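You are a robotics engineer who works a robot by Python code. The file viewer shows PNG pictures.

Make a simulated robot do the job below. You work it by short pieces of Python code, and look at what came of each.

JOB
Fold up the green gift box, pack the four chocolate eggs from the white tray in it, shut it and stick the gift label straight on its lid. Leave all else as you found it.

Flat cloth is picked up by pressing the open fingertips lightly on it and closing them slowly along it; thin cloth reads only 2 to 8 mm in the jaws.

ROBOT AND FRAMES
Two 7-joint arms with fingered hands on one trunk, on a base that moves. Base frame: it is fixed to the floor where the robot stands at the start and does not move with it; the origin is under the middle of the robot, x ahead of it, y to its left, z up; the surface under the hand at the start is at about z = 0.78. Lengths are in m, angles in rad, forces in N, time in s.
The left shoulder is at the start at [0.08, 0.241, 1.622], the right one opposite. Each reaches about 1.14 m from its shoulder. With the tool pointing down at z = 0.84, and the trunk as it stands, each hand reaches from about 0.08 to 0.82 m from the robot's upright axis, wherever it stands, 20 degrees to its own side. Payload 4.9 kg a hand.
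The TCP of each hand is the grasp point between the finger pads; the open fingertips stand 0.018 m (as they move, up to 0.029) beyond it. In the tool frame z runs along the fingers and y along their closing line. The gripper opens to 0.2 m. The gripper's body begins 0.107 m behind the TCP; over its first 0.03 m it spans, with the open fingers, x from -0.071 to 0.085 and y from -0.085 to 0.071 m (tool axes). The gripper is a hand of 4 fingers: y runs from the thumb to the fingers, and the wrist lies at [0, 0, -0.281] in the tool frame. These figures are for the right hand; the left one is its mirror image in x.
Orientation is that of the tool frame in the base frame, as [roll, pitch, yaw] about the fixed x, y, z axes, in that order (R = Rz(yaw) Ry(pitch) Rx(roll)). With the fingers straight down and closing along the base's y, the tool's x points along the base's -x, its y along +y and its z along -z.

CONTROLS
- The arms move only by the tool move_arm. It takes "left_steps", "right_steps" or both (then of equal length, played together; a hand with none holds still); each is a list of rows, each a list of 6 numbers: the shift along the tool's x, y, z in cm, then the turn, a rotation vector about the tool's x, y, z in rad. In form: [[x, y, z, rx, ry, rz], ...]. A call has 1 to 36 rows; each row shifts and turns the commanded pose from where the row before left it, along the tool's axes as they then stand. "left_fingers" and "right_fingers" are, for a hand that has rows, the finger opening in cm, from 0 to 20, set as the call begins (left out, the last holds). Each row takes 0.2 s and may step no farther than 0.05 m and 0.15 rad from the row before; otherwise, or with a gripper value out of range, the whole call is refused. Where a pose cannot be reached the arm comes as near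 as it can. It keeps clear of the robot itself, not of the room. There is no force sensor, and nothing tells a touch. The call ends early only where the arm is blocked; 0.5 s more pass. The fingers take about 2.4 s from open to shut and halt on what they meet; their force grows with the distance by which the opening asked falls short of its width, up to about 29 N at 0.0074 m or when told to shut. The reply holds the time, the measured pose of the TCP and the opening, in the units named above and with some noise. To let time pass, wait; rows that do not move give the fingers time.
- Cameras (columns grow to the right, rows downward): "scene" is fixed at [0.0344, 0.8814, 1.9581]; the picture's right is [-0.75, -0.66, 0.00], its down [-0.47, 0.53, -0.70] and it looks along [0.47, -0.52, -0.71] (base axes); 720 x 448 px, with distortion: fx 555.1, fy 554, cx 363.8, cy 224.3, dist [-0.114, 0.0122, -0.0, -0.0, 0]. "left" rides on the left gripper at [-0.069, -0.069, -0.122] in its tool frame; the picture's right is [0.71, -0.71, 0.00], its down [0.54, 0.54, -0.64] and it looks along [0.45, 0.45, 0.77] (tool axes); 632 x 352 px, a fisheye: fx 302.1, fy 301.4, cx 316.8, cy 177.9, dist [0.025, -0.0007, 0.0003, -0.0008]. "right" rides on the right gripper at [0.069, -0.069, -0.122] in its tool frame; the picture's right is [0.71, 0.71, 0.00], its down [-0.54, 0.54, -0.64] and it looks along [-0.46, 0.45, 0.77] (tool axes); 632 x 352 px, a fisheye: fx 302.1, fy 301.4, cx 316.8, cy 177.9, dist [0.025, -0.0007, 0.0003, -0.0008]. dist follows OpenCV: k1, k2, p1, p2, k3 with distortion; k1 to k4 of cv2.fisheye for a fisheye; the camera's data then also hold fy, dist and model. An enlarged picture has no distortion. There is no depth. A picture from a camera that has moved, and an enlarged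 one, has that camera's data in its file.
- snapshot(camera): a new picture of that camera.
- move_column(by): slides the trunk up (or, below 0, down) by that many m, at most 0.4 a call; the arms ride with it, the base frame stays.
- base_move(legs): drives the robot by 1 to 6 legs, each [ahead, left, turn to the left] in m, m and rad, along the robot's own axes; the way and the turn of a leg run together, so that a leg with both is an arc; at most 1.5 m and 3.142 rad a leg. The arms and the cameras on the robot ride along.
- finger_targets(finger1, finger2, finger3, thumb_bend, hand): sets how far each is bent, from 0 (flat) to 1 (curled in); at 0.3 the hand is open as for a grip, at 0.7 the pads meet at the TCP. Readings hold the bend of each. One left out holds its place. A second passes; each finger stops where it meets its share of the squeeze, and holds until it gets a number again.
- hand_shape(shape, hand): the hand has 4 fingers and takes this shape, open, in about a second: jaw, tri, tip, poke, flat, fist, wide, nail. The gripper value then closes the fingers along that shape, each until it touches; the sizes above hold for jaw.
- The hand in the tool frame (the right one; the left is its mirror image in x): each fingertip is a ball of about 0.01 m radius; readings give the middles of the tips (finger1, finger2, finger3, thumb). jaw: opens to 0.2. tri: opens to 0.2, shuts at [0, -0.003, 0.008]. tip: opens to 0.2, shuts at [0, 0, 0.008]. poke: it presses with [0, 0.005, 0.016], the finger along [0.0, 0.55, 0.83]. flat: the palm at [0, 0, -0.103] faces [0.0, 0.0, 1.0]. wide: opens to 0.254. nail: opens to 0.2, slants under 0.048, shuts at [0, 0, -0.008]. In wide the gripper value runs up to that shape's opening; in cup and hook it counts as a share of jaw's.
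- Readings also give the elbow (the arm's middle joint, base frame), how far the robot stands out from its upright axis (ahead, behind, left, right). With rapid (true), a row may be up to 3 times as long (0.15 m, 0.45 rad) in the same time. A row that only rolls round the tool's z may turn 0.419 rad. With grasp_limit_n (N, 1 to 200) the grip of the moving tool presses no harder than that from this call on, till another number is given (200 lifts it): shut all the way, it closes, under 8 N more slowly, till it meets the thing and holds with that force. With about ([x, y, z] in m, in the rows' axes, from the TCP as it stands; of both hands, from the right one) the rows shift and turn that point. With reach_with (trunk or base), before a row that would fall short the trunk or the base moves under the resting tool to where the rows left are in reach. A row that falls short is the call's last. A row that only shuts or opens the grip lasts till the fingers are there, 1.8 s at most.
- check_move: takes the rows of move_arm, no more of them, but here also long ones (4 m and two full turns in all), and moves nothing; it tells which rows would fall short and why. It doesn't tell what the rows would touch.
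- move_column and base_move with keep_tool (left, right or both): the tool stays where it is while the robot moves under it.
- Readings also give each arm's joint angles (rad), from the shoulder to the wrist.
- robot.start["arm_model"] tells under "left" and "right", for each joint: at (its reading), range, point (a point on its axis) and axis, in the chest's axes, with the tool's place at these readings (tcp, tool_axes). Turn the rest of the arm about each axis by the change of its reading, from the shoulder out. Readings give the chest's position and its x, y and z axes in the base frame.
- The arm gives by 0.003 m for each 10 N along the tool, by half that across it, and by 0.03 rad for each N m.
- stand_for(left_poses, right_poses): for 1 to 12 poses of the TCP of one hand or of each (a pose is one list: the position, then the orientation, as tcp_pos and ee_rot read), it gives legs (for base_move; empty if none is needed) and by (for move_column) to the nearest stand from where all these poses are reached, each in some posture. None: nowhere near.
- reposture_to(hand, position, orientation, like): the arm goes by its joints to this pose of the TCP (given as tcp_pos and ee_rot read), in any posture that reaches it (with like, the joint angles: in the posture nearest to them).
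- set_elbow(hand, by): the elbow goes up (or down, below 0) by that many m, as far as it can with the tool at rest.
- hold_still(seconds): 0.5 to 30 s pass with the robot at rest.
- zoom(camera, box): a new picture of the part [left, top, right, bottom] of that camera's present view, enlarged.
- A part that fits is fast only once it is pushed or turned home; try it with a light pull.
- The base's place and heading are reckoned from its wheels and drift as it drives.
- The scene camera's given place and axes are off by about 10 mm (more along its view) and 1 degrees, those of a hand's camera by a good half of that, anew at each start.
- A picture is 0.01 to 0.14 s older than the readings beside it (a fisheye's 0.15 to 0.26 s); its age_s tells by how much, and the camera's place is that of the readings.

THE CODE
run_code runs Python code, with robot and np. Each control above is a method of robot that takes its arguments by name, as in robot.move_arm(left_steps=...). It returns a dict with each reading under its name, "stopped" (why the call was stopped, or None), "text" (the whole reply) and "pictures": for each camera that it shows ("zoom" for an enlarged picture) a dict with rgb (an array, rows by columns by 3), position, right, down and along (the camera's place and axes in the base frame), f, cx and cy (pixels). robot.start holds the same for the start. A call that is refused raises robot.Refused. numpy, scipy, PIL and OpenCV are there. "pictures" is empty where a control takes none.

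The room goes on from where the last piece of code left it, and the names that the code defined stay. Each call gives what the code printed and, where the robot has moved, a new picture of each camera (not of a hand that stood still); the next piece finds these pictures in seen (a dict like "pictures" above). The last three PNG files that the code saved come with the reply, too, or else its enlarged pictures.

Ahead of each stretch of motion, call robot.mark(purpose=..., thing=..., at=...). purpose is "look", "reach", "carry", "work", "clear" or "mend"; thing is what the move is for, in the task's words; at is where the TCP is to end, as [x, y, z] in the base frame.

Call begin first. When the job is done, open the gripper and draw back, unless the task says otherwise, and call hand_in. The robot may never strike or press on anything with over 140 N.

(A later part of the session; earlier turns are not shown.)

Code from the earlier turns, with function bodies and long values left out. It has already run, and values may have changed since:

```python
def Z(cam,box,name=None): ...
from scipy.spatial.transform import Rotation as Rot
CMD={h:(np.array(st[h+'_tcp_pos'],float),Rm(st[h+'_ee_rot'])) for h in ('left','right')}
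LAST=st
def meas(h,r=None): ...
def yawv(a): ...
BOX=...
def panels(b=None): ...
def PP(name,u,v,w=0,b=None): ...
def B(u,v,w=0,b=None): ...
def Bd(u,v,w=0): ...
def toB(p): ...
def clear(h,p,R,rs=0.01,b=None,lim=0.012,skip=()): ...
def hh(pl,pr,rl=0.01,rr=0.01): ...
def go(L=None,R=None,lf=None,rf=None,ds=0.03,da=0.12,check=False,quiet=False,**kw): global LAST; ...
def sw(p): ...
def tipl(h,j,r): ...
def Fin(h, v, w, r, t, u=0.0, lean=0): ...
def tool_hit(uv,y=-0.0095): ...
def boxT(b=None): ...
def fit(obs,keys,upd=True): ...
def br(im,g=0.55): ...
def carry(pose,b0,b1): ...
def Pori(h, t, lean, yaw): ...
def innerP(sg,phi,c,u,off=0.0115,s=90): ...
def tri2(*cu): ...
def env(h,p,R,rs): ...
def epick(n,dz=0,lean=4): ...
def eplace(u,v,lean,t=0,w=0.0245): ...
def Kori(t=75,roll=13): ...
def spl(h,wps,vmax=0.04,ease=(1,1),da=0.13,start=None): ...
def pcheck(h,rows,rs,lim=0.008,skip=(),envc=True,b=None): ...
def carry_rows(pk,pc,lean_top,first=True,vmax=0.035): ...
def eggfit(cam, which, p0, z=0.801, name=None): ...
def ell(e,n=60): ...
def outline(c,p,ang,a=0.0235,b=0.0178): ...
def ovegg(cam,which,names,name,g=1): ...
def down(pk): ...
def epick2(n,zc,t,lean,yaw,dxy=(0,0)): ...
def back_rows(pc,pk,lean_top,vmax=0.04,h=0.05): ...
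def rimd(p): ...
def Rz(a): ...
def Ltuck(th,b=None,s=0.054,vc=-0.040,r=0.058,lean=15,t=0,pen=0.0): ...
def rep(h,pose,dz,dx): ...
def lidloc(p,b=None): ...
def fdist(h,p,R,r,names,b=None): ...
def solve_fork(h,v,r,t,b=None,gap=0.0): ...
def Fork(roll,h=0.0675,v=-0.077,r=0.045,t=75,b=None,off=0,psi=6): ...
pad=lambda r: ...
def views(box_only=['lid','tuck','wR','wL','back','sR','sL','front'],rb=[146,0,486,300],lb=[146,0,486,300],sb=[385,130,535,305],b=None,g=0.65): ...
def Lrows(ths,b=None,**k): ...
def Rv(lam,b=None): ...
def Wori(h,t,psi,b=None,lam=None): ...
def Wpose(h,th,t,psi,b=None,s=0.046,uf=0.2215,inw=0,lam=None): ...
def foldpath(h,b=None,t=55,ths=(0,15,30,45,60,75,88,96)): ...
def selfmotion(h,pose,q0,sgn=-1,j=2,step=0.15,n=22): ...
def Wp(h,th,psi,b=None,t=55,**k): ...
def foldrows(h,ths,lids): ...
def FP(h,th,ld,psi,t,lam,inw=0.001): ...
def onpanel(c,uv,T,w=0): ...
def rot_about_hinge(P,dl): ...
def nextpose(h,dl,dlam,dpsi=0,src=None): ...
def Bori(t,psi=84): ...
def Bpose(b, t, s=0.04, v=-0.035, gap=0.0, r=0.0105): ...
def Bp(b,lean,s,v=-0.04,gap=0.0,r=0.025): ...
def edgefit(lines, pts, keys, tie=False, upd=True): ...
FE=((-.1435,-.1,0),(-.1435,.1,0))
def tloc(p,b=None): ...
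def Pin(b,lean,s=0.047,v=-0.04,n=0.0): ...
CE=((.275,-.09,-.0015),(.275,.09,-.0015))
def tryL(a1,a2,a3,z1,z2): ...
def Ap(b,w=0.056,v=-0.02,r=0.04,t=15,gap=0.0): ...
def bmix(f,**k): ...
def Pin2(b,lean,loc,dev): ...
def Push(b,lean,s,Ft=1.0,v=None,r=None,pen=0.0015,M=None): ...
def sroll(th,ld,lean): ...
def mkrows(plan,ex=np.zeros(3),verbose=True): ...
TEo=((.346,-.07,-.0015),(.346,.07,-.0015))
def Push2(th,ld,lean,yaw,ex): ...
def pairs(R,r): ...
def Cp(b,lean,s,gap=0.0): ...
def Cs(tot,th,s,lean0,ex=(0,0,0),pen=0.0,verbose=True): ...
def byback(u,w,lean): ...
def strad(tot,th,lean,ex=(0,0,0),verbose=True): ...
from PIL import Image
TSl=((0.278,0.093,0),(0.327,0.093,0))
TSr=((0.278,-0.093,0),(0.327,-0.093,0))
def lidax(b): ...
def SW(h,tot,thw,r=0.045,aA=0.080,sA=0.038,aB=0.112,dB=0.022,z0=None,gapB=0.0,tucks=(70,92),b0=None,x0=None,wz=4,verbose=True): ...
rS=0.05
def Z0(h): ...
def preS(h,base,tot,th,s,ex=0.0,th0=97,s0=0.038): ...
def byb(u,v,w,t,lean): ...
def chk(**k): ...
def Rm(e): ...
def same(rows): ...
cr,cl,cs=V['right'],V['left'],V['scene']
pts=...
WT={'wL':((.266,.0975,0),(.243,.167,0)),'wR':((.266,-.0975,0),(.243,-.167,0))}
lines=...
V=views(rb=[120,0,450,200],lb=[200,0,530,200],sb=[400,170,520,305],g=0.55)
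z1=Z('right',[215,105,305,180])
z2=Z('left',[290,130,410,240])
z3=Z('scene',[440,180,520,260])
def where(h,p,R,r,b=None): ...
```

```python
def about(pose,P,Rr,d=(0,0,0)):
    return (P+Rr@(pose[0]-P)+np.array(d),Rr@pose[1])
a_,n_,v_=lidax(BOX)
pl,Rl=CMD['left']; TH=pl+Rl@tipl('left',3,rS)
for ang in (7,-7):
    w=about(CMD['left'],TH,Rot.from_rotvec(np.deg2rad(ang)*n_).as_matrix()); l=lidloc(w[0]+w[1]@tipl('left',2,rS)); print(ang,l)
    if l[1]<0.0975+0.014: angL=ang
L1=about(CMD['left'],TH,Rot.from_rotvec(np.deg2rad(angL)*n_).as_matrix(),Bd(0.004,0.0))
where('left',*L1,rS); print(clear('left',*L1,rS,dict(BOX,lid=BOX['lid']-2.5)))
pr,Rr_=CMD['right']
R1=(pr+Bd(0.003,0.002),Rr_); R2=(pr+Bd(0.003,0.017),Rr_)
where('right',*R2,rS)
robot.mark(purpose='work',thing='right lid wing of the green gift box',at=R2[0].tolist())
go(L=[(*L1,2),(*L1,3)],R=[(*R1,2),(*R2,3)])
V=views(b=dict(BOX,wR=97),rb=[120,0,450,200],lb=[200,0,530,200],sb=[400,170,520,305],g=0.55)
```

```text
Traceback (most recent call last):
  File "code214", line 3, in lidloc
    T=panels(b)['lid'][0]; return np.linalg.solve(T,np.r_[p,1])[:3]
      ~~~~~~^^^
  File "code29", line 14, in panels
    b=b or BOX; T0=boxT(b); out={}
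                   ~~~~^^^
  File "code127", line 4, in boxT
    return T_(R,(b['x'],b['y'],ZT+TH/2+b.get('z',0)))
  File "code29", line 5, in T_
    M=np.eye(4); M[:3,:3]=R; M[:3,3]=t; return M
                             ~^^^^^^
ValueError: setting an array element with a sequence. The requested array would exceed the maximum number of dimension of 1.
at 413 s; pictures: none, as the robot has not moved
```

```python
TH=0.003
import types
used=set()
def names(c):
    s=set(c.co_names)
    for k in c.co_consts:
        if hasattr(k,'co_code'): s|=names(k)
    return s
for k,f in list(globals().items()):
    if isinstance(f,types.FunctionType) and f.__globals__ is globals(): used|=names(f.__code__)
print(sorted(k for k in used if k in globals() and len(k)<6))
pl,Rl=CMD['left']; pTh=pl+Rl@tipl('left',3,rS)
for ang in (7,-7):
    w=about(CMD['left'],pTh,Rot.from_rotvec(np.deg2rad(ang)*n_).as_matrix()); l=lidloc(w[0]+w[1]@tipl('left',2,rS)); print(ang,l)
    if l[1]<0.0975+0.014: angL=ang
L1=about(CMD['left'],pTh,Rot.from_rotvec(np.deg2rad(angL)*n_).as_matrix(),Bd(0.004,0.0))
where('left',*L1,rS); print(clear('left',*L1,rS,dict(BOX,lid=BOX['lid']-2.5)))
pr,Rr_=CMD['right']
R1=(pr+Bd(0.003,0.002),Rr_); R2=(pr+Bd(0.003,0.017),Rr_)
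where('right',*R2,rS)
```

```text
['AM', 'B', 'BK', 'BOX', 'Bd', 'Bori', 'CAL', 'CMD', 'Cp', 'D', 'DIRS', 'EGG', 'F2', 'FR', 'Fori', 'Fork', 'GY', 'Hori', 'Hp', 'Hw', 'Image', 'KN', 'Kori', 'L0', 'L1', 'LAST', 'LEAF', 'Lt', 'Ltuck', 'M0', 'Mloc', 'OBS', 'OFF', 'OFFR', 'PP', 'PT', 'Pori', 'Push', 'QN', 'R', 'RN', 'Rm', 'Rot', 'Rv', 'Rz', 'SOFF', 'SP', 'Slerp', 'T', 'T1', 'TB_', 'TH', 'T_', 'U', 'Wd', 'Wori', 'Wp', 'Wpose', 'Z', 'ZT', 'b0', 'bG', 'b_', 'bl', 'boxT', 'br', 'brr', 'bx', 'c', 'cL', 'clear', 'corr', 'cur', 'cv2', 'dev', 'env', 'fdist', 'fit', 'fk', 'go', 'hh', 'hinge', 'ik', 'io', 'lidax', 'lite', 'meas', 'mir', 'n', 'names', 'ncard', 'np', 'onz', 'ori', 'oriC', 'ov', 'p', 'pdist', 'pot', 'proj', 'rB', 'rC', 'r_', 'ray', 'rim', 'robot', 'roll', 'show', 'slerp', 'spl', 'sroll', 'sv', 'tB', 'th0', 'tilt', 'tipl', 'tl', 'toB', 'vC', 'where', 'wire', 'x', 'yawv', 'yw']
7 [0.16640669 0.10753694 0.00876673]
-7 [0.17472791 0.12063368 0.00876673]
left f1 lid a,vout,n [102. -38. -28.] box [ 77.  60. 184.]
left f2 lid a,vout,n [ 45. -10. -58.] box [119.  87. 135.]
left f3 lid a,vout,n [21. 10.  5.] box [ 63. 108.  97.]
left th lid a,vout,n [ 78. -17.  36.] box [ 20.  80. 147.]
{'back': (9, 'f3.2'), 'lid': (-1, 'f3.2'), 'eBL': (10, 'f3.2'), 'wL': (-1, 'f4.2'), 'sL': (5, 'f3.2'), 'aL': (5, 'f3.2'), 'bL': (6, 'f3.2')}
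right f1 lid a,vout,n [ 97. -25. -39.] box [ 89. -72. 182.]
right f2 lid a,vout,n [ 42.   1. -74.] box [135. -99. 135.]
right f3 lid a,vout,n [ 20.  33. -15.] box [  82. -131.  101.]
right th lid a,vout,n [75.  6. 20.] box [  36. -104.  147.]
at 413 s; pictures: none, as the robot has not moved
```

```python
R1=(pr+Bd(0.002,0.002),Rr_); R2=(pr+Bd(0.001,0.017),Rr_)
robot.mark(purpose='work',thing='right lid wing of the green gift box',at=R2[0].tolist())
go(L=[(*L1,2),(*L1,3)],R=[(*R1,2),(*R2,3)])
V=views(b=dict(BOX,wR=97),rb=[120,0,450,200],lb=[200,0,530,200],sb=[400,170,520,305],g=0.55)
```

```text
left tcp [0.5696 0.0978 0.9236] err mm [-0.7  0.1  0.3] rot err [-0.001  0.004 -0.002] w 0.0823 q [0.098, 0.326, 0.106, 1.302, 1.031, -1.81, 0.073]
   tips [[-0.0504, 0.0009, 0.0085], [0.0005, 0.0494, 0.0079], [0.0502, 0.0008, 0.0074], [-0.0005, -0.049, 0.007]]
right tcp [ 0.5728 -0.1013  0.9247] err mm [-3.9  0.2  0.3] rot err [-0.006  0.008  0.006] w 0.08 q [0.29, 0.372, -0.215, 1.312, 1.037, -1.787, 0.131]
   tips [[0.05, -0.0002, 0.008], [0.0, 0.0499, 0.0075], [-0.0502, -0.0001, 0.007], [0.0001, -0.0493, 0.0075]]
t 414.0 stopped None
at 414 s; pictures: scene, right, left, a.png, b.png, c.png
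```

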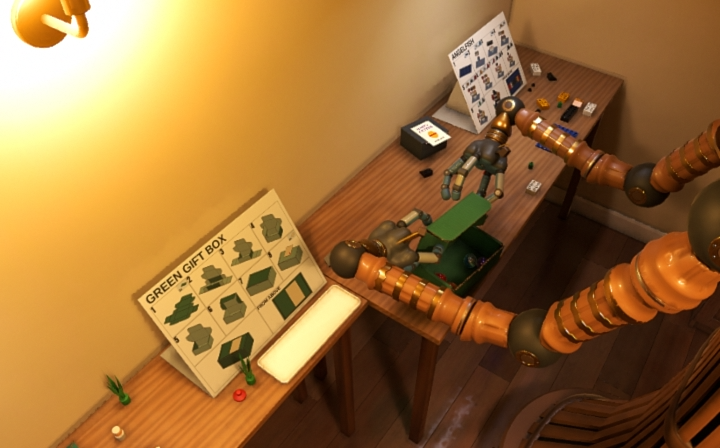

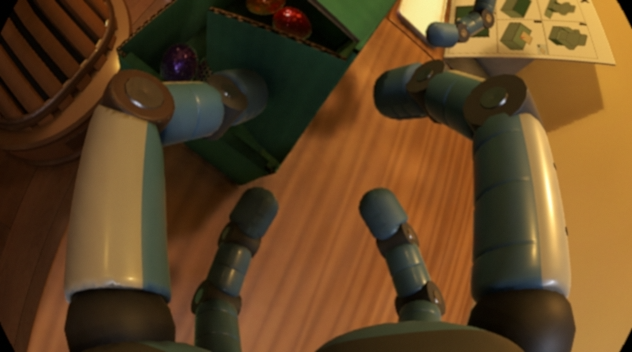

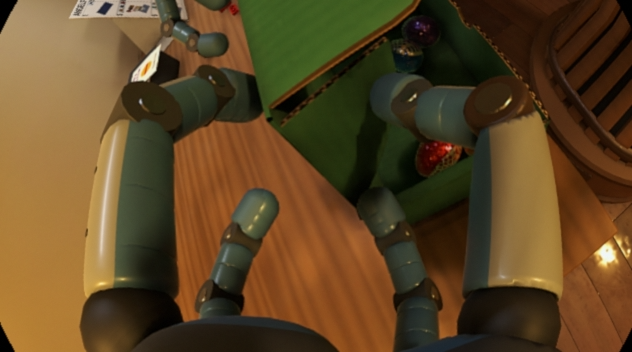

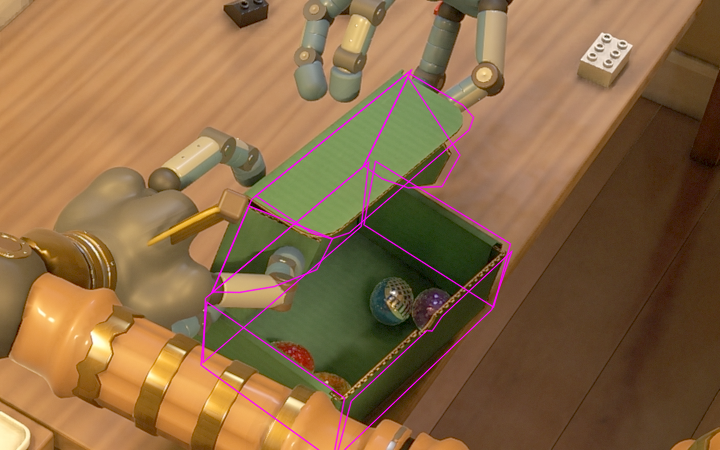

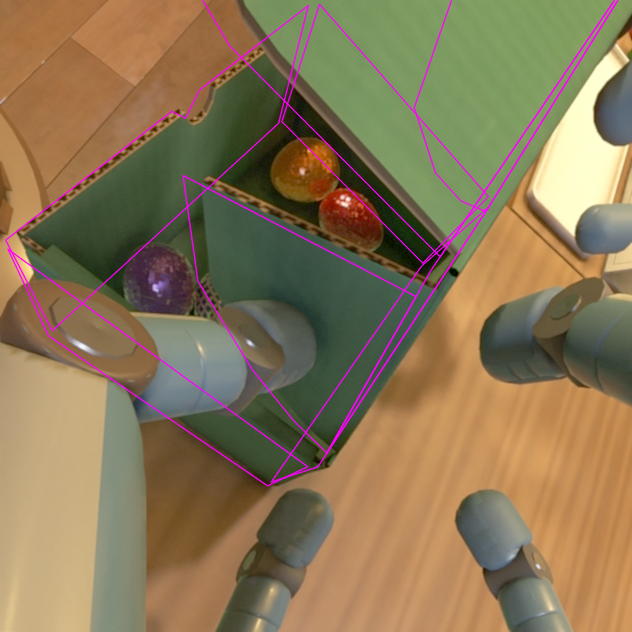

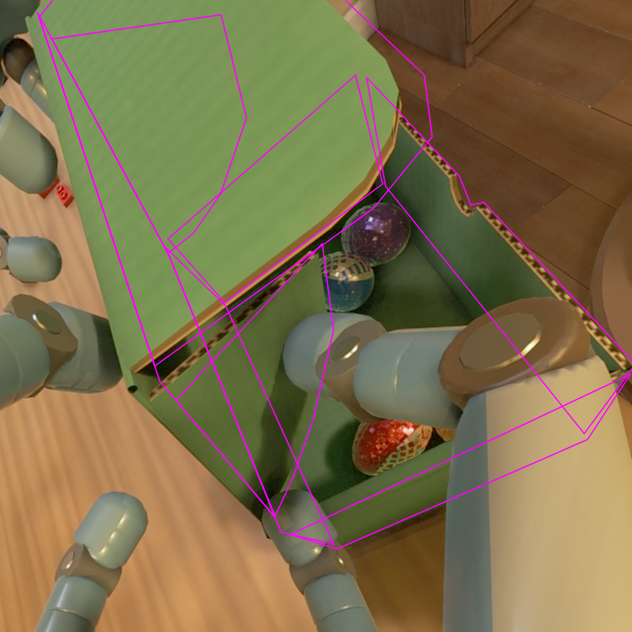

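```python
cr,cl,cs=V['right'],V['left'],V['scene']
pts=[('right',cr,(206,181),'wR',(.243,-.167)),('right',cr,(432,284),'wR',(.266,-.0975)),('right',cr,(12,243),'front',(-.1435,-.1052)),('right',cr,(270,486),'base',(.068,-.1085)),('right',cr,(328,465),'back',(.145,-.1052)),('right',cr,(456,272),'lid',(.275,-.0975)),
('left',cl,(151,397),'wL',(.266,.0975)),('left',cl,(322,252),'wL',(.243,.167)),('left',cl,(630,368),'front',(-.1435,.1052)),('left',cl,(133,388),'lid',(.275,.0975)),
('scene',cs,(504,249),'front',(-.1435,-.1052)),('scene',cs,(402,71),'lid',(.275,-.0975)),('scene',cs,(450,153),'wR',(.243,-.167))]
lines=[('scene',cs,(350,224),'tuck',*TEo),('scene',cs,(445,142),'tuck',*TEo),('left',cl,(280,265),'tuck',*TSl),('right',cr,(300,85),'tuck',*TSr),('right',cr,(560,105),'lid',*CE),('left',cl,(70,150),'lid',*CE),('right',cr,(240,70),'front',*FE),('left',cl,(420,138),'front',*FE),('scene',cs,(360,388),'front',*FE)]
BOX.update(wR=98)
edgefit(lines,pts,['x','y','yaw','lid','tuck','wL','wR'])
for h in ('left','right'):
    where(h,*meas(h),rS); print(clear(h,*meas(h),rS))
V=views(rb=[120,0,450,200],lb=[200,0,530,200],sb=[400,170,520,305],g=0.55)
```

```text
{'x': 0.4992, 'y': 0.011, 'yaw': -2.1818, 'lid': 14.6913, 'tuck': 76.4497, 'wL': 127.4506, 'wR': 99.4599} [-0.5, -2.1, -0.5, 4.6, 1.2, 0.1, 1.7, 0.2, -2.2, 1.0, -2.3, 1.2, 3.9, 3.3, 0.0, -0.1, 0.4, 0.3, 3.9, 1.0, 2.0, 0.4, 2.1, -1.5, 1.2, 0.6, 1.0, 0.9, 1.2, -1.4, 0.9, 0.6, -1.6, 1.3, -0.4]
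left f1 lid a,vout,n [103. -39. -24.] box [ 74.  58. 184.]
left f2 lid a,vout,n [ 46. -12. -55.] box [116.  85. 135.]
left f3 lid a,vout,n [21.  9.  8.] box [ 60. 106.  98.]
left th lid a,vout,n [ 79. -18.  39.] box [ 18.  79. 148.]
{'back': (10, 'f3.2'), 'lid': (-1, 'f3.2'), 'eBL': (11, 'f3.2'), 'wL': (-4, 'f4.2'), 'sL': (5, 'f3.2'), 'aL': (5, 'f3.2'), 'bL': (6, 'f3.2')}
right f1 lid a,vout,n [ 99. -24. -30.] box [ 80. -73. 182.]
right f2 lid a,vout,n [ 44.   3. -65.] box [ 126. -100.  135.]
right f3 lid a,vout,n [22. 35. -6.] box [  73. -132.  101.]
right th lid a,vout,n [77.  8. 29.] box [  27. -106.  148.]
{'wR': (0, 'f4.2')}
at 414 s; pictures: a.png, b.png, c.png
```

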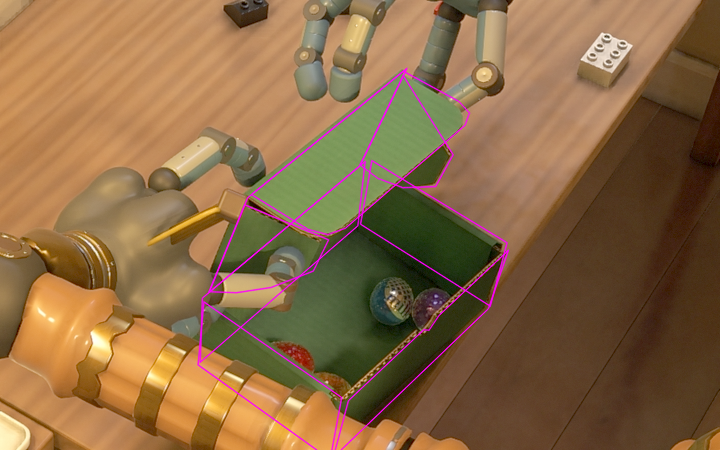

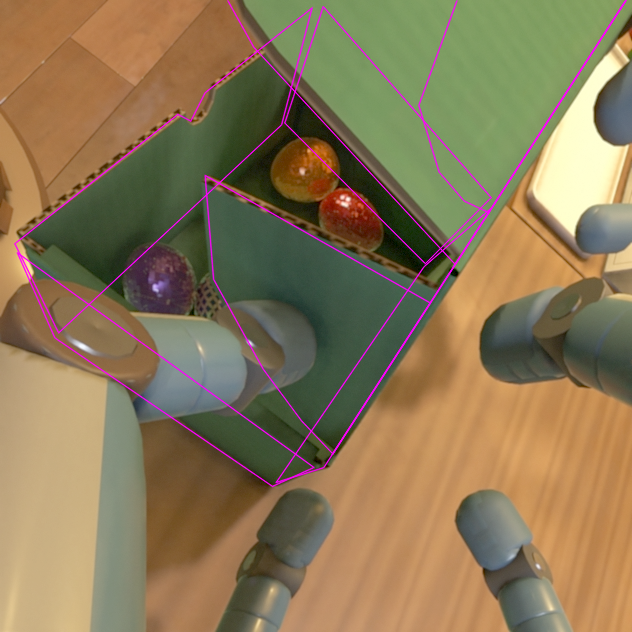

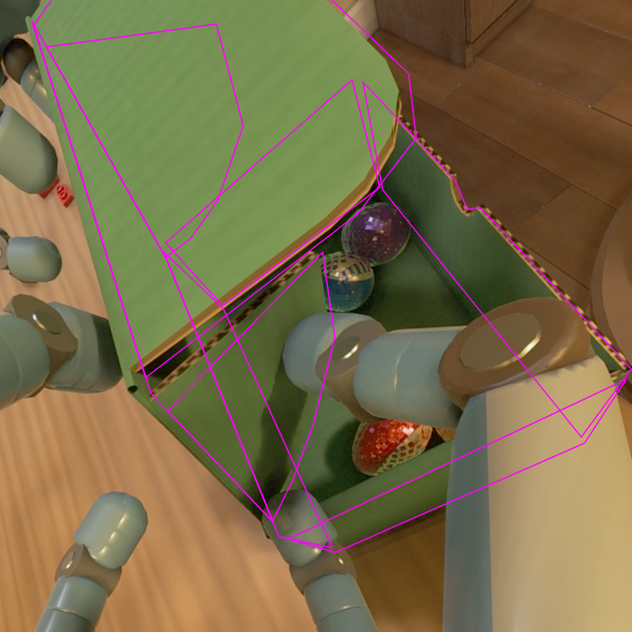

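```python
QN={'left':LAST['left_joint angles'],'right':LAST['right_joint angles']}
rL=0.044
tot0=BOX['back']+BOX['lid']
def hrot(pose,dd,b=None,d=(0,0,0)):
    H=PP('lid',0.145,0,0,b); return about(pose,H,Rv(dd,b),d)
Lw=[]
for tot,th,z0,aA in ((107,123,[0.0,-0.83,-0.55],0.080),(118,119,[0.08,-0.80,-0.59],0.082),(128,115,[0.14,-0.78,-0.6],0.083),(137,111,[0.17,-0.77,-0.61],0.084)):
    w=SW('left',tot,th,r=rL,z0=z0,aA=aA,sA=0.045,aB=0.104,dB=0.03,tucks=(76,82),wz=8)
    bias=Bd(0.004*(tot-tot0)/35,0); Lw.append((w[0]+bias,w[1])); where('left',*w,rL,dict(BOX,lid=tot-BOX['back']))
Rw=[]
for tot in (107,118,128,137):
    w=hrot(CMD['right'],tot-tot0,None,Bd(0.004*(tot-tot0)/35,0)); Rw.append(w)
    print(tot,np.round(w[0],3),clear('right',w[0]+meas('right')[0]-CMD['right'][0]-Bd(0.004*(tot-tot0)/35,0),w[1],rS,dict(BOX,lid=tot-BOX['back'])),hh(Lw[len(Rw)-1],w,rL,rS))
chk(L=[(*w,3) for w in Lw],R=[(*w,3) for w in Rw])
```

```text
left 107 p [0.551 0.104 0.924] z [ 0.01 -0.84 -0.54] cam [-0.62 -0.42  0.66] A a,s [0.083 0.045] B a,d [0.1   0.032]
     {'lid': (0, 'f1.2'), 'tuck': (7, 'f1.1'), 'wL': (0, 'f4.2'), 'sL': (12, 'f3.2'), 'aL': (12, 'f3.2')} q [ 0.1   0.26  0.1   1.43  0.99 -1.79  0.1 ] 0.0 0.0 ('card', 220, 'lobe', 'plant', 276)
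left f1 lid a,vout,n [100. -32. -13.] box [ 54.  65. 178.]
left f2 lid a,vout,n [ 50.  -5. -37.] box [ 92.  93. 137.]
left f3 lid a,vout,n [33. 14. 20.] box [ 43. 111. 104.]
left th lid a,vout,n [ 83. -14.  44.] box [  5.  84. 145.]
left 118 p [0.539 0.108 0.921] z [ 0.1  -0.81 -0.57] cam [-0.74 -0.44  0.5 ] A a,s [0.085 0.043] B a,d [0.101 0.032]
     {'lid': (0, 'f1.2'), 'tuck': (7, 'f1.1'), 'wL': (0, 'f4.2'), 'sL': (11, 'f3.2'), 'aL': (11, 'f3.2')} q [ 0.1   0.17  0.1   1.56  0.96 -1.72 -0.04] 0.0 0.0 ('card', 245, 'lobe', 'plant', 297)
left f1 lid a,vout,n [101. -32. -12.] box [ 35.  66. 173.]
left f2 lid a,vout,n [ 52.  -2. -38.] box [ 81.  95. 142.]
left f3 lid a,vout,n [36. 20. 18.] box [ 38. 117. 102.]
left th lid a,vout,n [ 85. -10.  44.] box [ -7.  88. 133.]
left 128 p [0.529 0.11  0.914] z [ 0.16 -0.8  -0.58] cam [-0.82 -0.44  0.37] A a,s [0.087 0.042] B a,d [0.1   0.031]
     {'lid': (0, 'f1.2'), 'tuck': (9, 'f1.1'), 'wL': (0, 'f4.2'), 'sL': (8, 'f3.2'), 'aL': (8, 'f3.2')} q [ 0.1   0.11  0.1   1.63  0.94 -1.67 -0.17] 0.0 0.0 ('card', 246, 'f3.0', 'plant', 309)
left f1 lid a,vout,n [100. -31. -12.] box [ 20.  67. 165.]
left f2 lid a,vout,n [ 51.  -2. -37.] box [ 70.  96. 142.]
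left f3 lid a,vout,n [38. 23. 18.] box [ 34. 120.  97.]
left th lid a,vout,n [87. -6. 43.] box [-16.  91. 120.]
left 137 p [0.52  0.111 0.908] z [ 0.2  -0.78 -0.59] cam [-0.88 -0.41  0.24] A a,s [0.089 0.04 ] B a,d [0.101 0.031]
     {'lid': (0, 'f1.2'), 'tuck': (9, 'f1.1'), 'wL': (0, 'f4.2'), 'sL': (7, 'f3.2'), 'aL': (7, 'f3.2')} q [ 0.1   0.06  0.1   1.68  0.93 -1.62 -0.31] 0.0 0.0 ('card', 247, 'f3.0', 'plant', 320)
left f1 lid a,vout,n [101. -31. -12.] box [  7.  67. 156.]
left f2 lid a,vout,n [ 51.  -3. -38.] box [ 60.  94. 141.]
left f3 lid a,vout,n [39. 25. 16.] box [ 32. 123.  93.]
left th lid a,vout,n [89. -3. 42.] box [-21.  95. 108.]
107 [ 0.571 -0.101  0.925] {'wR': (0, 'f4.2')} (118, 'f1.2', 'f1.2')
118 [ 0.559 -0.101  0.925] {'wR': (0, 'f4.2')} (119, 'f1.2', 'f1.2')
128 [ 0.549 -0.1    0.922] {'wR': (0, 'f4.2')} (120, 'f1.2', 'f1.2')
137 [ 0.54  -0.1    0.918] {'wR': (0, 'f4.2')} (120, 'f1.2', 'f1.2')
12 rows; every row is in reach
at 414 s; pictures: scene
```

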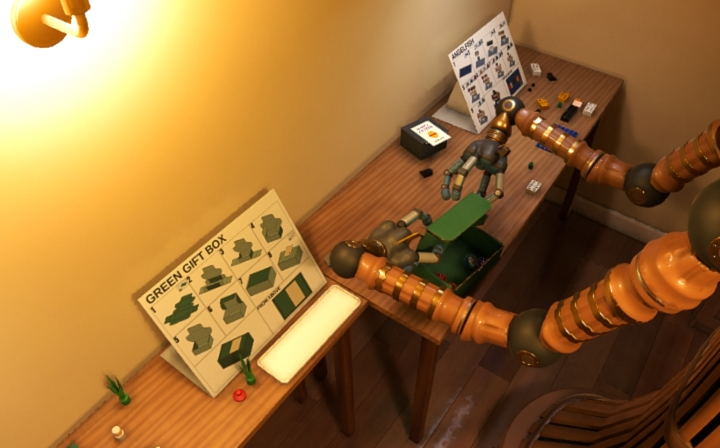

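```python
robot.mark(purpose='work',thing='lid of the green gift box',at=Rw[2][0].tolist())
go(L=[(*Lw[0],3),(*Lw[1],3),(*Lw[2],3)],R=[(*Rw[0],3),(*Rw[1],3),(*Rw[2],3)],lf=6.8)
V=views(b=dict(BOX,lid=128-BOX['back'],wL=115),rb=[120,0,450,220],lb=[200,0,530,220],sb=[400,170,520,305],g=0.55)
```

```text
left tcp [0.5312 0.1114 0.9141] err mm [-0.3  1.6 -0.3] rot err [-0.001  0.002  0.004] w 0.0668 q [0.105, 0.112, 0.093, 1.63, 0.946, -1.672, -0.169]
   tips [[-0.0414, 0.002, 0.008], [0.0, 0.0411, 0.0072], [0.0402, 0.0001, 0.0079], [-0.0002, -0.0433, 0.0078]]
right tcp [ 0.5458 -0.0985  0.9227] err mm [-3.2  1.9  0.8] rot err [-0.006  0.003  0.006] w 0.0805 q [0.337, 0.131, -0.201, 1.623, 0.983, -1.606, -0.211]
   tips [[0.05, -0.0002, 0.008], [0.0, 0.0499, 0.0075], [-0.0502, -0.0001, 0.007], [0.0001, -0.0493, 0.0075]]
t 416.3 stopped None
at 416 s; pictures: scene, right, left, a.png, b.png, c.png
```

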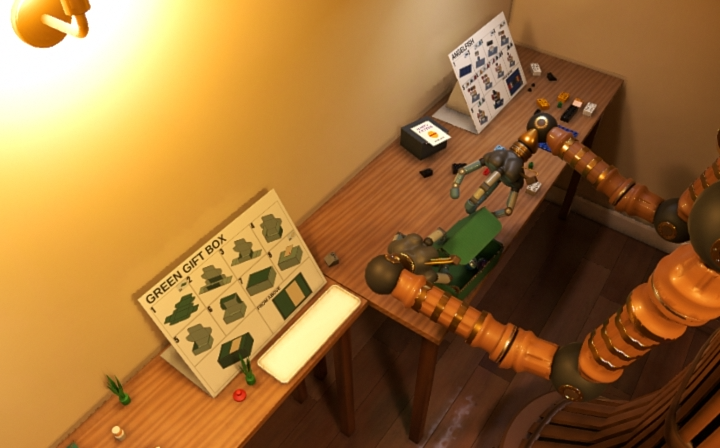

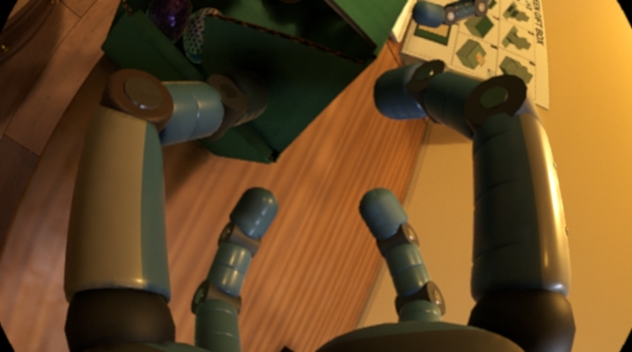

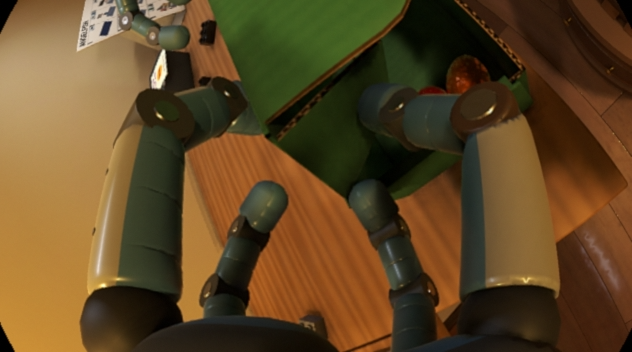

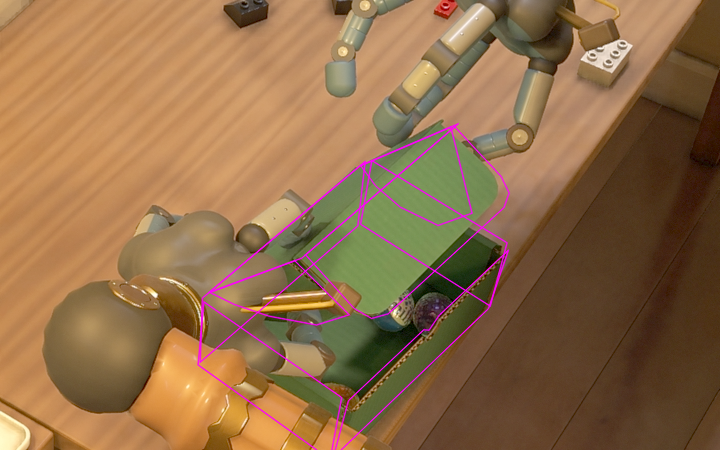

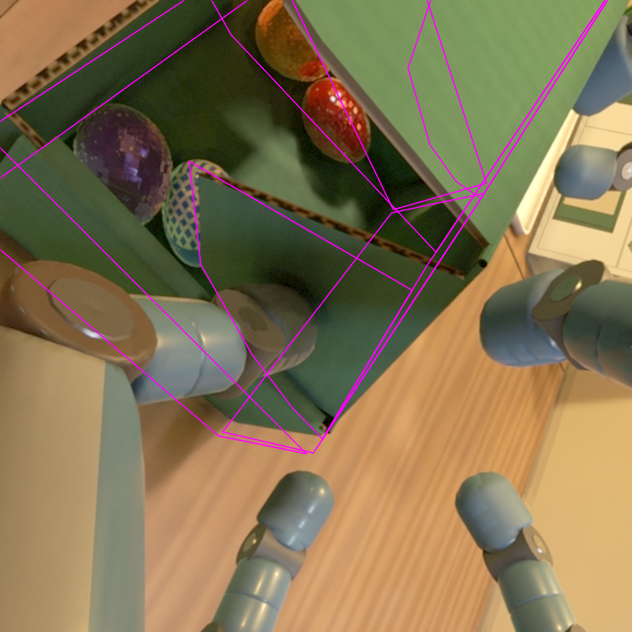

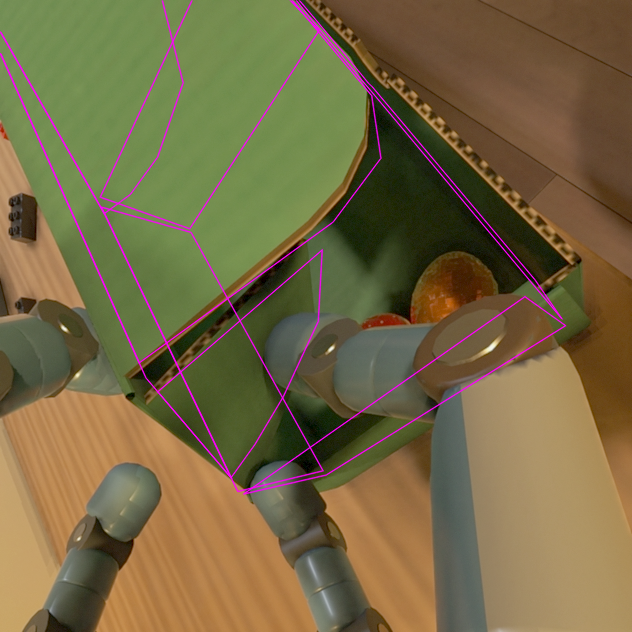

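```python
cr,cl,cs=V['right'],V['left'],V['scene']
pts=[('right',cr,(196,170),'wR',(.243,-.167)),('right',cr,(463,274),'wR',(.266,-.0975)),('right',cr,(3,106),'front',(-.1435,-.1052)),('right',cr,(228,422),'base',(.068,-.1085)),('right',cr,(327,433),'back',(.145,-.1052)),('right',cr,(483,263),'lid',(.275,-.0975)),
('left',cl,(147,402),'wL',(.266,.0975)),('left',cl,(578,262),'front',(-.1435,.1052)),('left',cl,(130,396),'lid',(.275,.0975)),('left',cl,(330,489),'base',(.068,.1085)),('left',cl,(590,322),'base',(-.068,.1085)),
('scene',cs,(502,250),'front',(-.1435,-.1052)),('scene',cs,(441,121),'lid',(.275,-.0975)),('scene',cs,(296,261),'lid',(.275,.0975))]
lines=[('scene',cs,(400,297),'tuck',*TEo),('scene',cs,(480,213),'tuck',*TEo),('left',cl,(260,272),'tuck',*TSl),('right',cr,(360,108),'tuck',*TSr),('right',cr,(570,115),'lid',*CE),('left',cl,(40,215),'lid',*CE),('right',cr,(130,12),'front',*FE),('left',cl,(330,22),'front',*FE),('scene',cs,(360,395),'front',*FE),('left',cl,(270,275),'wL',*WT['wL'])]
BOX.update(lid=36,wL=120)
edgefit(lines,pts,['x','y','yaw','lid','tuck','wL','wR','pitch','roll','z'],upd=False)
edgefit(lines,pts,['x','y','yaw','lid','tuck','wL','wR'])
for h,r_h in (('left',0.042),('right',rS)):
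    where(h,*meas(h),r_h); print(clear(h,*meas(h),r_h))
V=views(rb=[120,0,450,220],lb=[200,0,530,220],sb=[400,170,520,305],g=0.55)
```

```text
{'x': 0.4958, 'y': 0.0189, 'yaw': -0.2788, 'lid': 36.8756, 'tuck': 80.3989, 'wL': 119.9661, 'wR': 88.7373, 'pitch': 0.6028, 'roll': 0.1487, 'z': 0.0036} [-1.5, -1.3, -0.4, 1.7, 0.6, 1.4, 2.9, 0.5, 0.6, 1.1, -0.2, -1.3, -0.7, 2.2, -1.7, 2.8, -0.5, 0.4, 5.2, -2.8, 2.2, -0.3, 1.9, 0.8, 3.7, -1.8, 0.9, -2.3, 0.5, -2.2, 0.7, 0.4, -0.2, 0.3, 0.9, -0.7, -2.6, -0.0]
{'x': 0.4951, 'y': 0.0189, 'yaw': -0.2716, 'lid': 36.2087, 'tuck': 76.5499, 'wL': 122.1859, 'wR': 89.4999} [-0.4, -0.4, -1.6, 3.8, 0.2, 2.7, 0.1, -0.4, -1.9, 0.6, -1.4, 1.0, 0.9, 3.9, -1.1, 4.0, 1.0, 2.4, 8.3, -3.8, 3.8, -0.5, 1.5, 1.9, 2.0, -1.3, -0.7, -1.7, 1.8, -0.8, 1.2, 0.8, -0.3, -0.3, 1.3, -0.5, -3.6, -0.0]
left f1 lid a,vout,n [ 94. -37. -11.] box [ 29.  61. 163.]
left f2 lid a,vout,n [ 49. -11. -39.] box [ 78.  87. 141.]
left f3 lid a,vout,n [31. 14. 12.] box [ 45. 111.  98.]
left th lid a,vout,n [ 77. -12.  40.] box [ -4.  85. 121.]
{'lid': (-1, 'f1.2'), 'tuck': (8, 'f1.1'), 'eBL': (11, 'f3.2'), 'wL': (-2, 'f4.2'), 'sL': (6, 'f3.2'), 'aL': (6, 'f3.2'), 'bL': (8, 'f3.2')}
right f1 lid a,vout,n [100. -17. -27.] box [ 39. -81. 177.]
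right f2 lid a,vout,n [ 49.  12. -66.] box [ 100. -109.  156.]
right f3 lid a,vout,n [23. 43. -8.] box [  66. -140.  102.]
right th lid a,vout,n [74. 14. 31.] box [   5. -112.  123.]
{'wR': (2, 'f4.2')}
at 416 s; pictures: a.png, b.png, c.png
```

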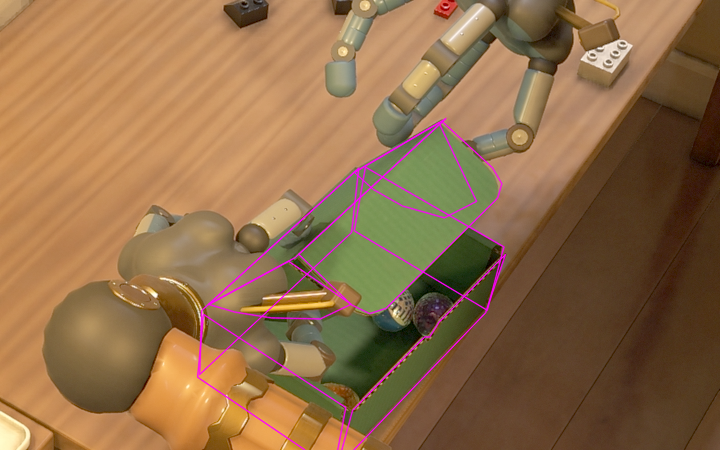

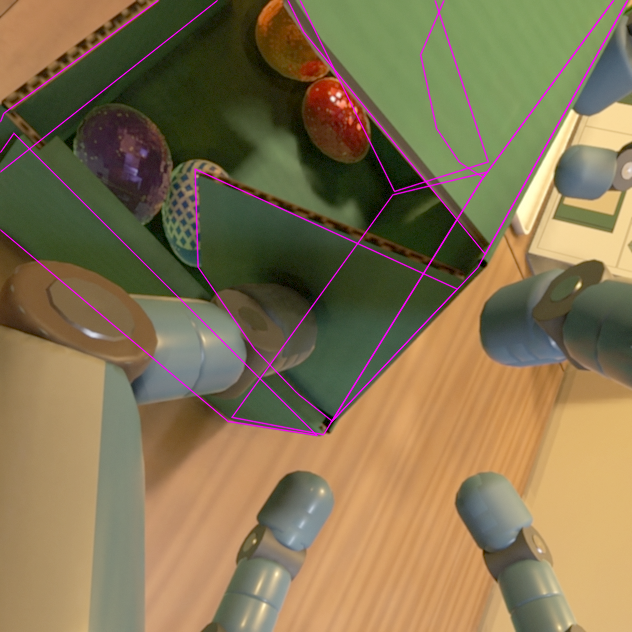

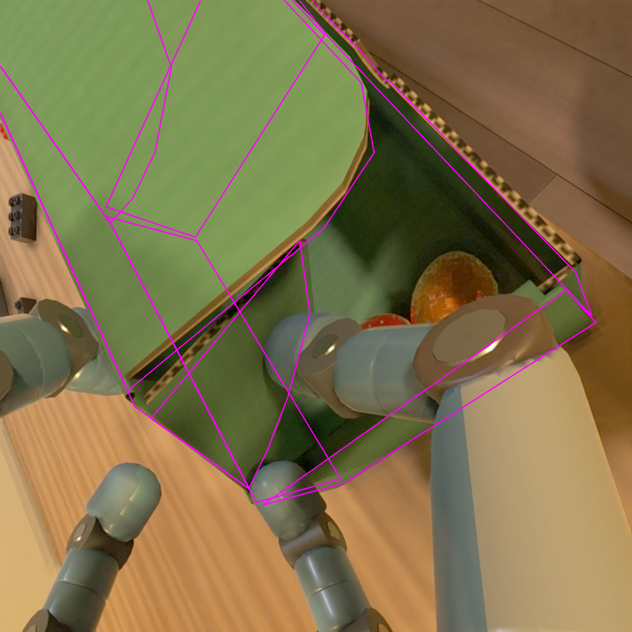

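```python
rL=0.042
tot0=BOX['back']+BOX['lid']
pl,Rl=CMD['left']; pB=pl+Rl@tipl('left',0,rL); devL=meas('left')[0]-pl
uax=yawv(BOX['yaw'])
def Lpress(tot,a,d,tl_,bias,roll_=0):
    b_=dict(BOX,lid=tot-BOX['back']); P=PP('lid',0.145+a,0.0975-d,-0.0115,b_)
    Rr=Rot.from_rotvec(np.deg2rad(tl_)*uax).as_matrix()@Rv(roll_)
    w=about(CMD['left'],pB,Rr,P-pB)
    print(tot,np.round(w[0],3),np.round(w[1][:,2],2),clear('left',*w,rL,dict(b_,wL=90),0.010)); where('left',*w,rL,b_)
    return (w[0]-devL+Bd(bias,0),w[1])
Lw=[Lpress(131,0.094,0.034,5,0.003,5),Lpress(138,0.094,0.029,12,0.006,7),Lpress(146.5,0.094,0.024,21,0.008,7)]
Rw=[hrot(CMD['right'],131-tot0,None,Bd(0.003,0.001)),hrot(CMD['right'],137-tot0,None,Bd(0.005,0.001))]
Rw.append((Rw[-1][0]+Bd(-0.003,-0.022,0.012),Rw[-1][1]))
for tot,w in zip((131,138,146.5),Rw): print(clear('right',w[0]+meas('right')[0]-CMD['right'][0],w[1],rS,dict(BOX,lid=tot-BOX['back']),0.012))
chk(L=[(*w,3) for w in Lw],R=[(*w,3) for w in Rw])
```

```text
131 [0.523 0.117 0.911] [ 0.21 -0.75 -0.63] {'lid': (-1, 'f1.2'), 'tuck': (10, 'f1.1'), 'wL': (-10, 'f4.2'), 'sL': (9, 'f3.2'), 'aL': (9, 'f3.2')}
left f1 lid a,vout,n [ 94. -34. -11.] box [ 19.  63. 157.]
left f2 lid a,vout,n [ 49.  -6. -39.] box [ 69.  91. 141.]
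left f3 lid a,vout,n [36. 22. 11.] box [ 40. 120.  98.]
left th lid a,vout,n [80. -5. 39.] box [-10.  92. 114.]
138 [0.515 0.124 0.909] [ 0.23 -0.66 -0.71] {'lid': (-1, 'f1.2'), 'wL': (-8, 'f4.2')}
left f1 lid a,vout,n [ 94. -29. -12.] box [ 10.  69. 150.]
left f2 lid a,vout,n [ 49.  -0. -38.] box [ 60.  97. 139.]
left f3 lid a,vout,n [43. 34. 11.] box [ 33. 131.  99.]
left th lid a,vout,n [87.  5. 37.] box [-18. 102. 109.]
146.5 [0.505 0.132 0.905] [ 0.23 -0.54 -0.81] {'lid': (-1, 'f1.2'), 'wL': (3, 'f4.2')}
left f1 lid a,vout,n [ 94. -24. -11.] box [ -0.  74. 140.]
left f2 lid a,vout,n [ 48.   6. -35.] box [ 51. 104. 134.]
left f3 lid a,vout,n [52. 46.  9.] box [ 23. 143. 100.]
left th lid a,vout,n [98. 16. 33.] box [-28. 113. 105.]
{'wR': (0, 'f4.2')}
{'wR': (0, 'f4.2')}
{}
9 rows; every row is in reach
at 416 s; pictures: scene
```

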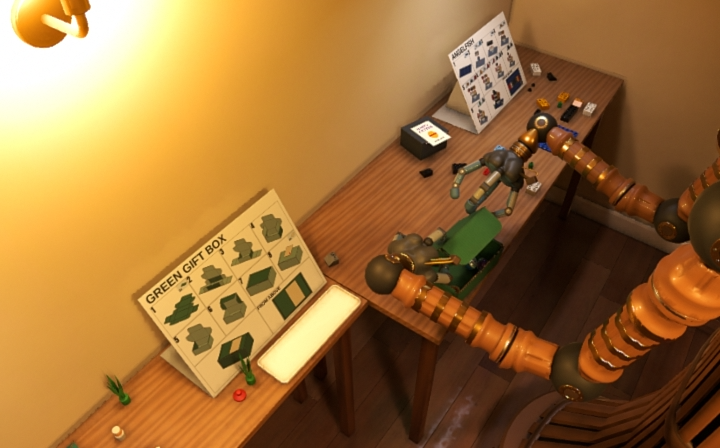

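```python
robot.mark(purpose='work',thing='lid of the green gift box',at=Lw[-1][0].tolist())
go(L=[(*Lw[0],2),(*Lw[1],2),(*Lw[2],3)],R=[(*Rw[0],2),(*Rw[1],2),(*Rw[2],3)])
V=views(b=dict(BOX,lid=146-BOX['back'],wL=89),rb=[100,0,450,220],lb=[200,0,550,220],sb=[400,180,520,315],g=0.55)
```

```text
left tcp [0.5116 0.1306 0.9072] err mm [-1.8  0.4  2. ] rot err [-0.002 -0.     0.006] w 0.0672 q [0.061, 0.024, 0.035, 1.866, 0.6, -1.651, -0.19]
   tips [[-0.0454, 0.0029, 0.0079], [-0.0001, 0.0417, 0.0082], [0.0424, 0.0002, 0.0087], [-0.0002, -0.0433, 0.0078]]
right tcp [ 0.5335 -0.1191  0.9294] err mm [-2.6  2.2  1.4] rot err [-0.003  0.006  0.001] w 0.0799 q [0.374, 0.03, -0.159, 1.716, 1.018, -1.532, -0.447]
   tips [[0.05, -0.0002, 0.008], [0.0, 0.0499, 0.0075], [-0.0502, -0.0001, 0.007], [-0.0001, -0.05, 0.0075]]
t 418.2 stopped None
at 418 s; pictures: scene, right, left, a.png, b.png, c.png
```

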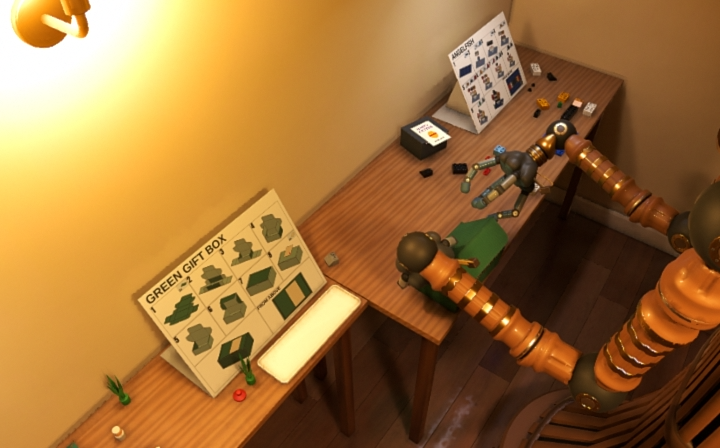

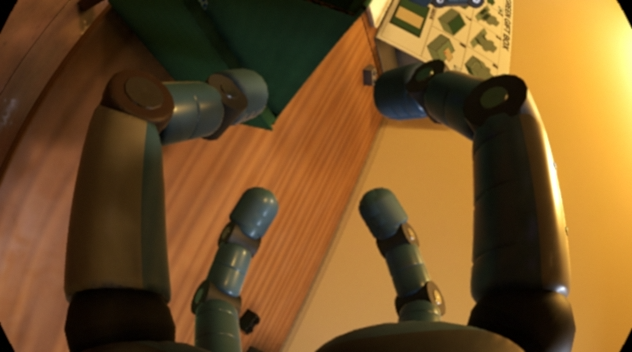

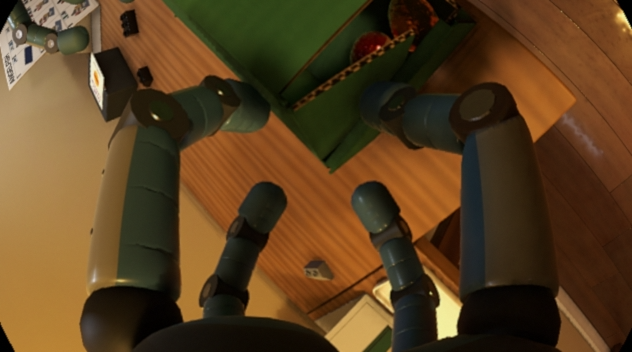

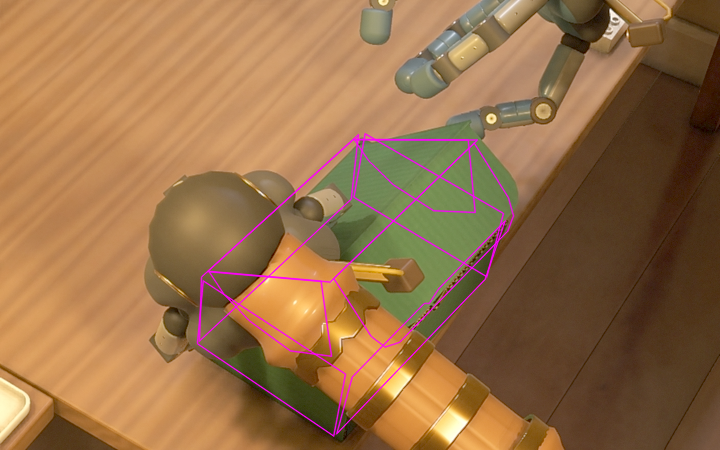

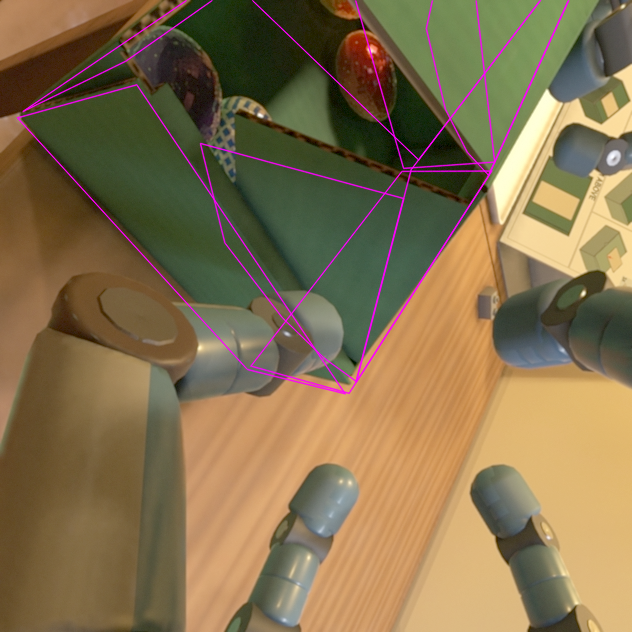

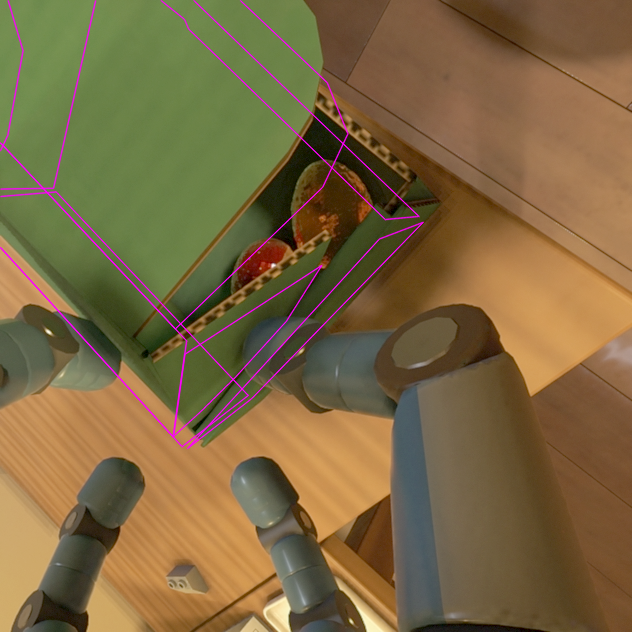

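```python
cr,cl,cs=V['right'],V['left'],V['scene']
pts=[('right',cr,(237,113),'wR',(.243,-.167)),('right',cr,(468,201),'wR',(.266,-.0975)),('right',cr,(126,52),'front',(-.1435,-.1052)),('right',cr,(25,110),'base',(-.068,-.1085)),('right',cr,(352,383),'back',(.145,-.1052)),('right',cr,(485,187),'lid',(.275,-.0975)),
('left',cl,(153,358),'wL',(.266,.0975)),('left',cl,(329,232),'wL',(.243,.167)),('left',cl,(413,176),'front',(-.1435,.1052)),('left',cl,(143,353),'lid',(.275,.0975)),('left',cl,(204,445),'back',(.145,.1052)),('left',cl,(440,203),'base',(-.068,.1085)),
('scene',cs,(469,121),'lid',(.275,-.0975)),('scene',cs,(345,441),'base',(-.068,.1085))]
lines=[('scene',cs,(440,290),'tuck',*TEo),('scene',cs,(500,228),'tuck',*TEo),('left',cl,(230,226),'tuck',*TSl),('right',cr,(400,62),'tuck',*TSr),('left',cl,(330,105),'front',*FE),('right',cr,(165,12),'front',*FE)]
BOX.update(lid=53,wL=90,wR=89)
edgefit(lines,pts,['x','y','yaw','lid','tuck','wL','wR','pitch','roll','z'],upd=False)
edgefit(lines,pts,['x','y','yaw','lid','tuck','wL','wR'])
for h,r_h in (('left',0.044),('right',rS)):
    where(h,*meas(h),r_h); print(clear(h,*meas(h),r_h))
V=views(rb=[100,0,450,220],lb=[200,0,550,220],sb=[400,180,520,315],g=0.55)
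```

```text
{'x': 0.4897, 'y': 0.0228, 'yaw': 2.5779, 'lid': 50.8448, 'tuck': 75.9524, 'wL': 89.9176, 'wR': 91.6266, 'pitch': 1.9297, 'roll': 0.3866, 'z': 0.0062} [2.4, 2.9, -0.5, 2.7, -1.3, -2.2, -2.3, 2.4, 6.7, -0.3, -1.0, -1.1, -0.2, 2.2, -1.9, 3.0, 1.4, 0.7, 1.0, 0.1, -7.1, 2.8, 2.6, -2.2, 2.6, -0.4, 0.3, -0.3, -3.1, 0.4, 0.6, -0.6, 0.2, -0.0]
{'x': 0.488, 'y': 0.0219, 'yaw': 2.4456, 'lid': 50.5462, 'tuck': 66.7485, 'wL': 90.4335, 'wR': 93.3034} [2.1, 3.7, -4.1, 6.7, -3.2, -0.1, -8.8, -0.1, 0.5, -0.9, -4.5, 3.5, 2.1, 3.8, -2.0, 3.8, 1.2, 2.1, 3.2, 2.1, -2.9, -1.0, 4.7, -5.0, -0.1, 0.4, 0.9, 1.6, -3.3, 0.1, 1.1, 0.1, 0.8, 0.2]
left f1 lid a,vout,n [ 85. -30. -11.] box [ 16.  67. 143.]
left f2 lid a,vout,n [ 40.  -1. -43.] box [ 71.  96. 137.]
left f3 lid a,vout,n [36. 42.  2.] box [ 44. 139. 101.]
left th lid a,vout,n [80. 12. 34.] box [-11. 110. 107.]
{'lid': (-2, 'f1.2'), 'wL': (0, 'f4.2')}
right f1 lid a,vout,n [106.   8. -42.] box [  22. -106.  180.]
right f2 lid a,vout,n [ 54.  40. -79.] box [  85. -137.  173.]
right f3 lid a,vout,n [ 30.  70. -20.] box [  63. -167.  113.]
right th lid a,vout,n [81. 38. 17.] box [  -0. -135.  120.]
{}
at 418 s; pictures: a.png, b.png, c.png
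```

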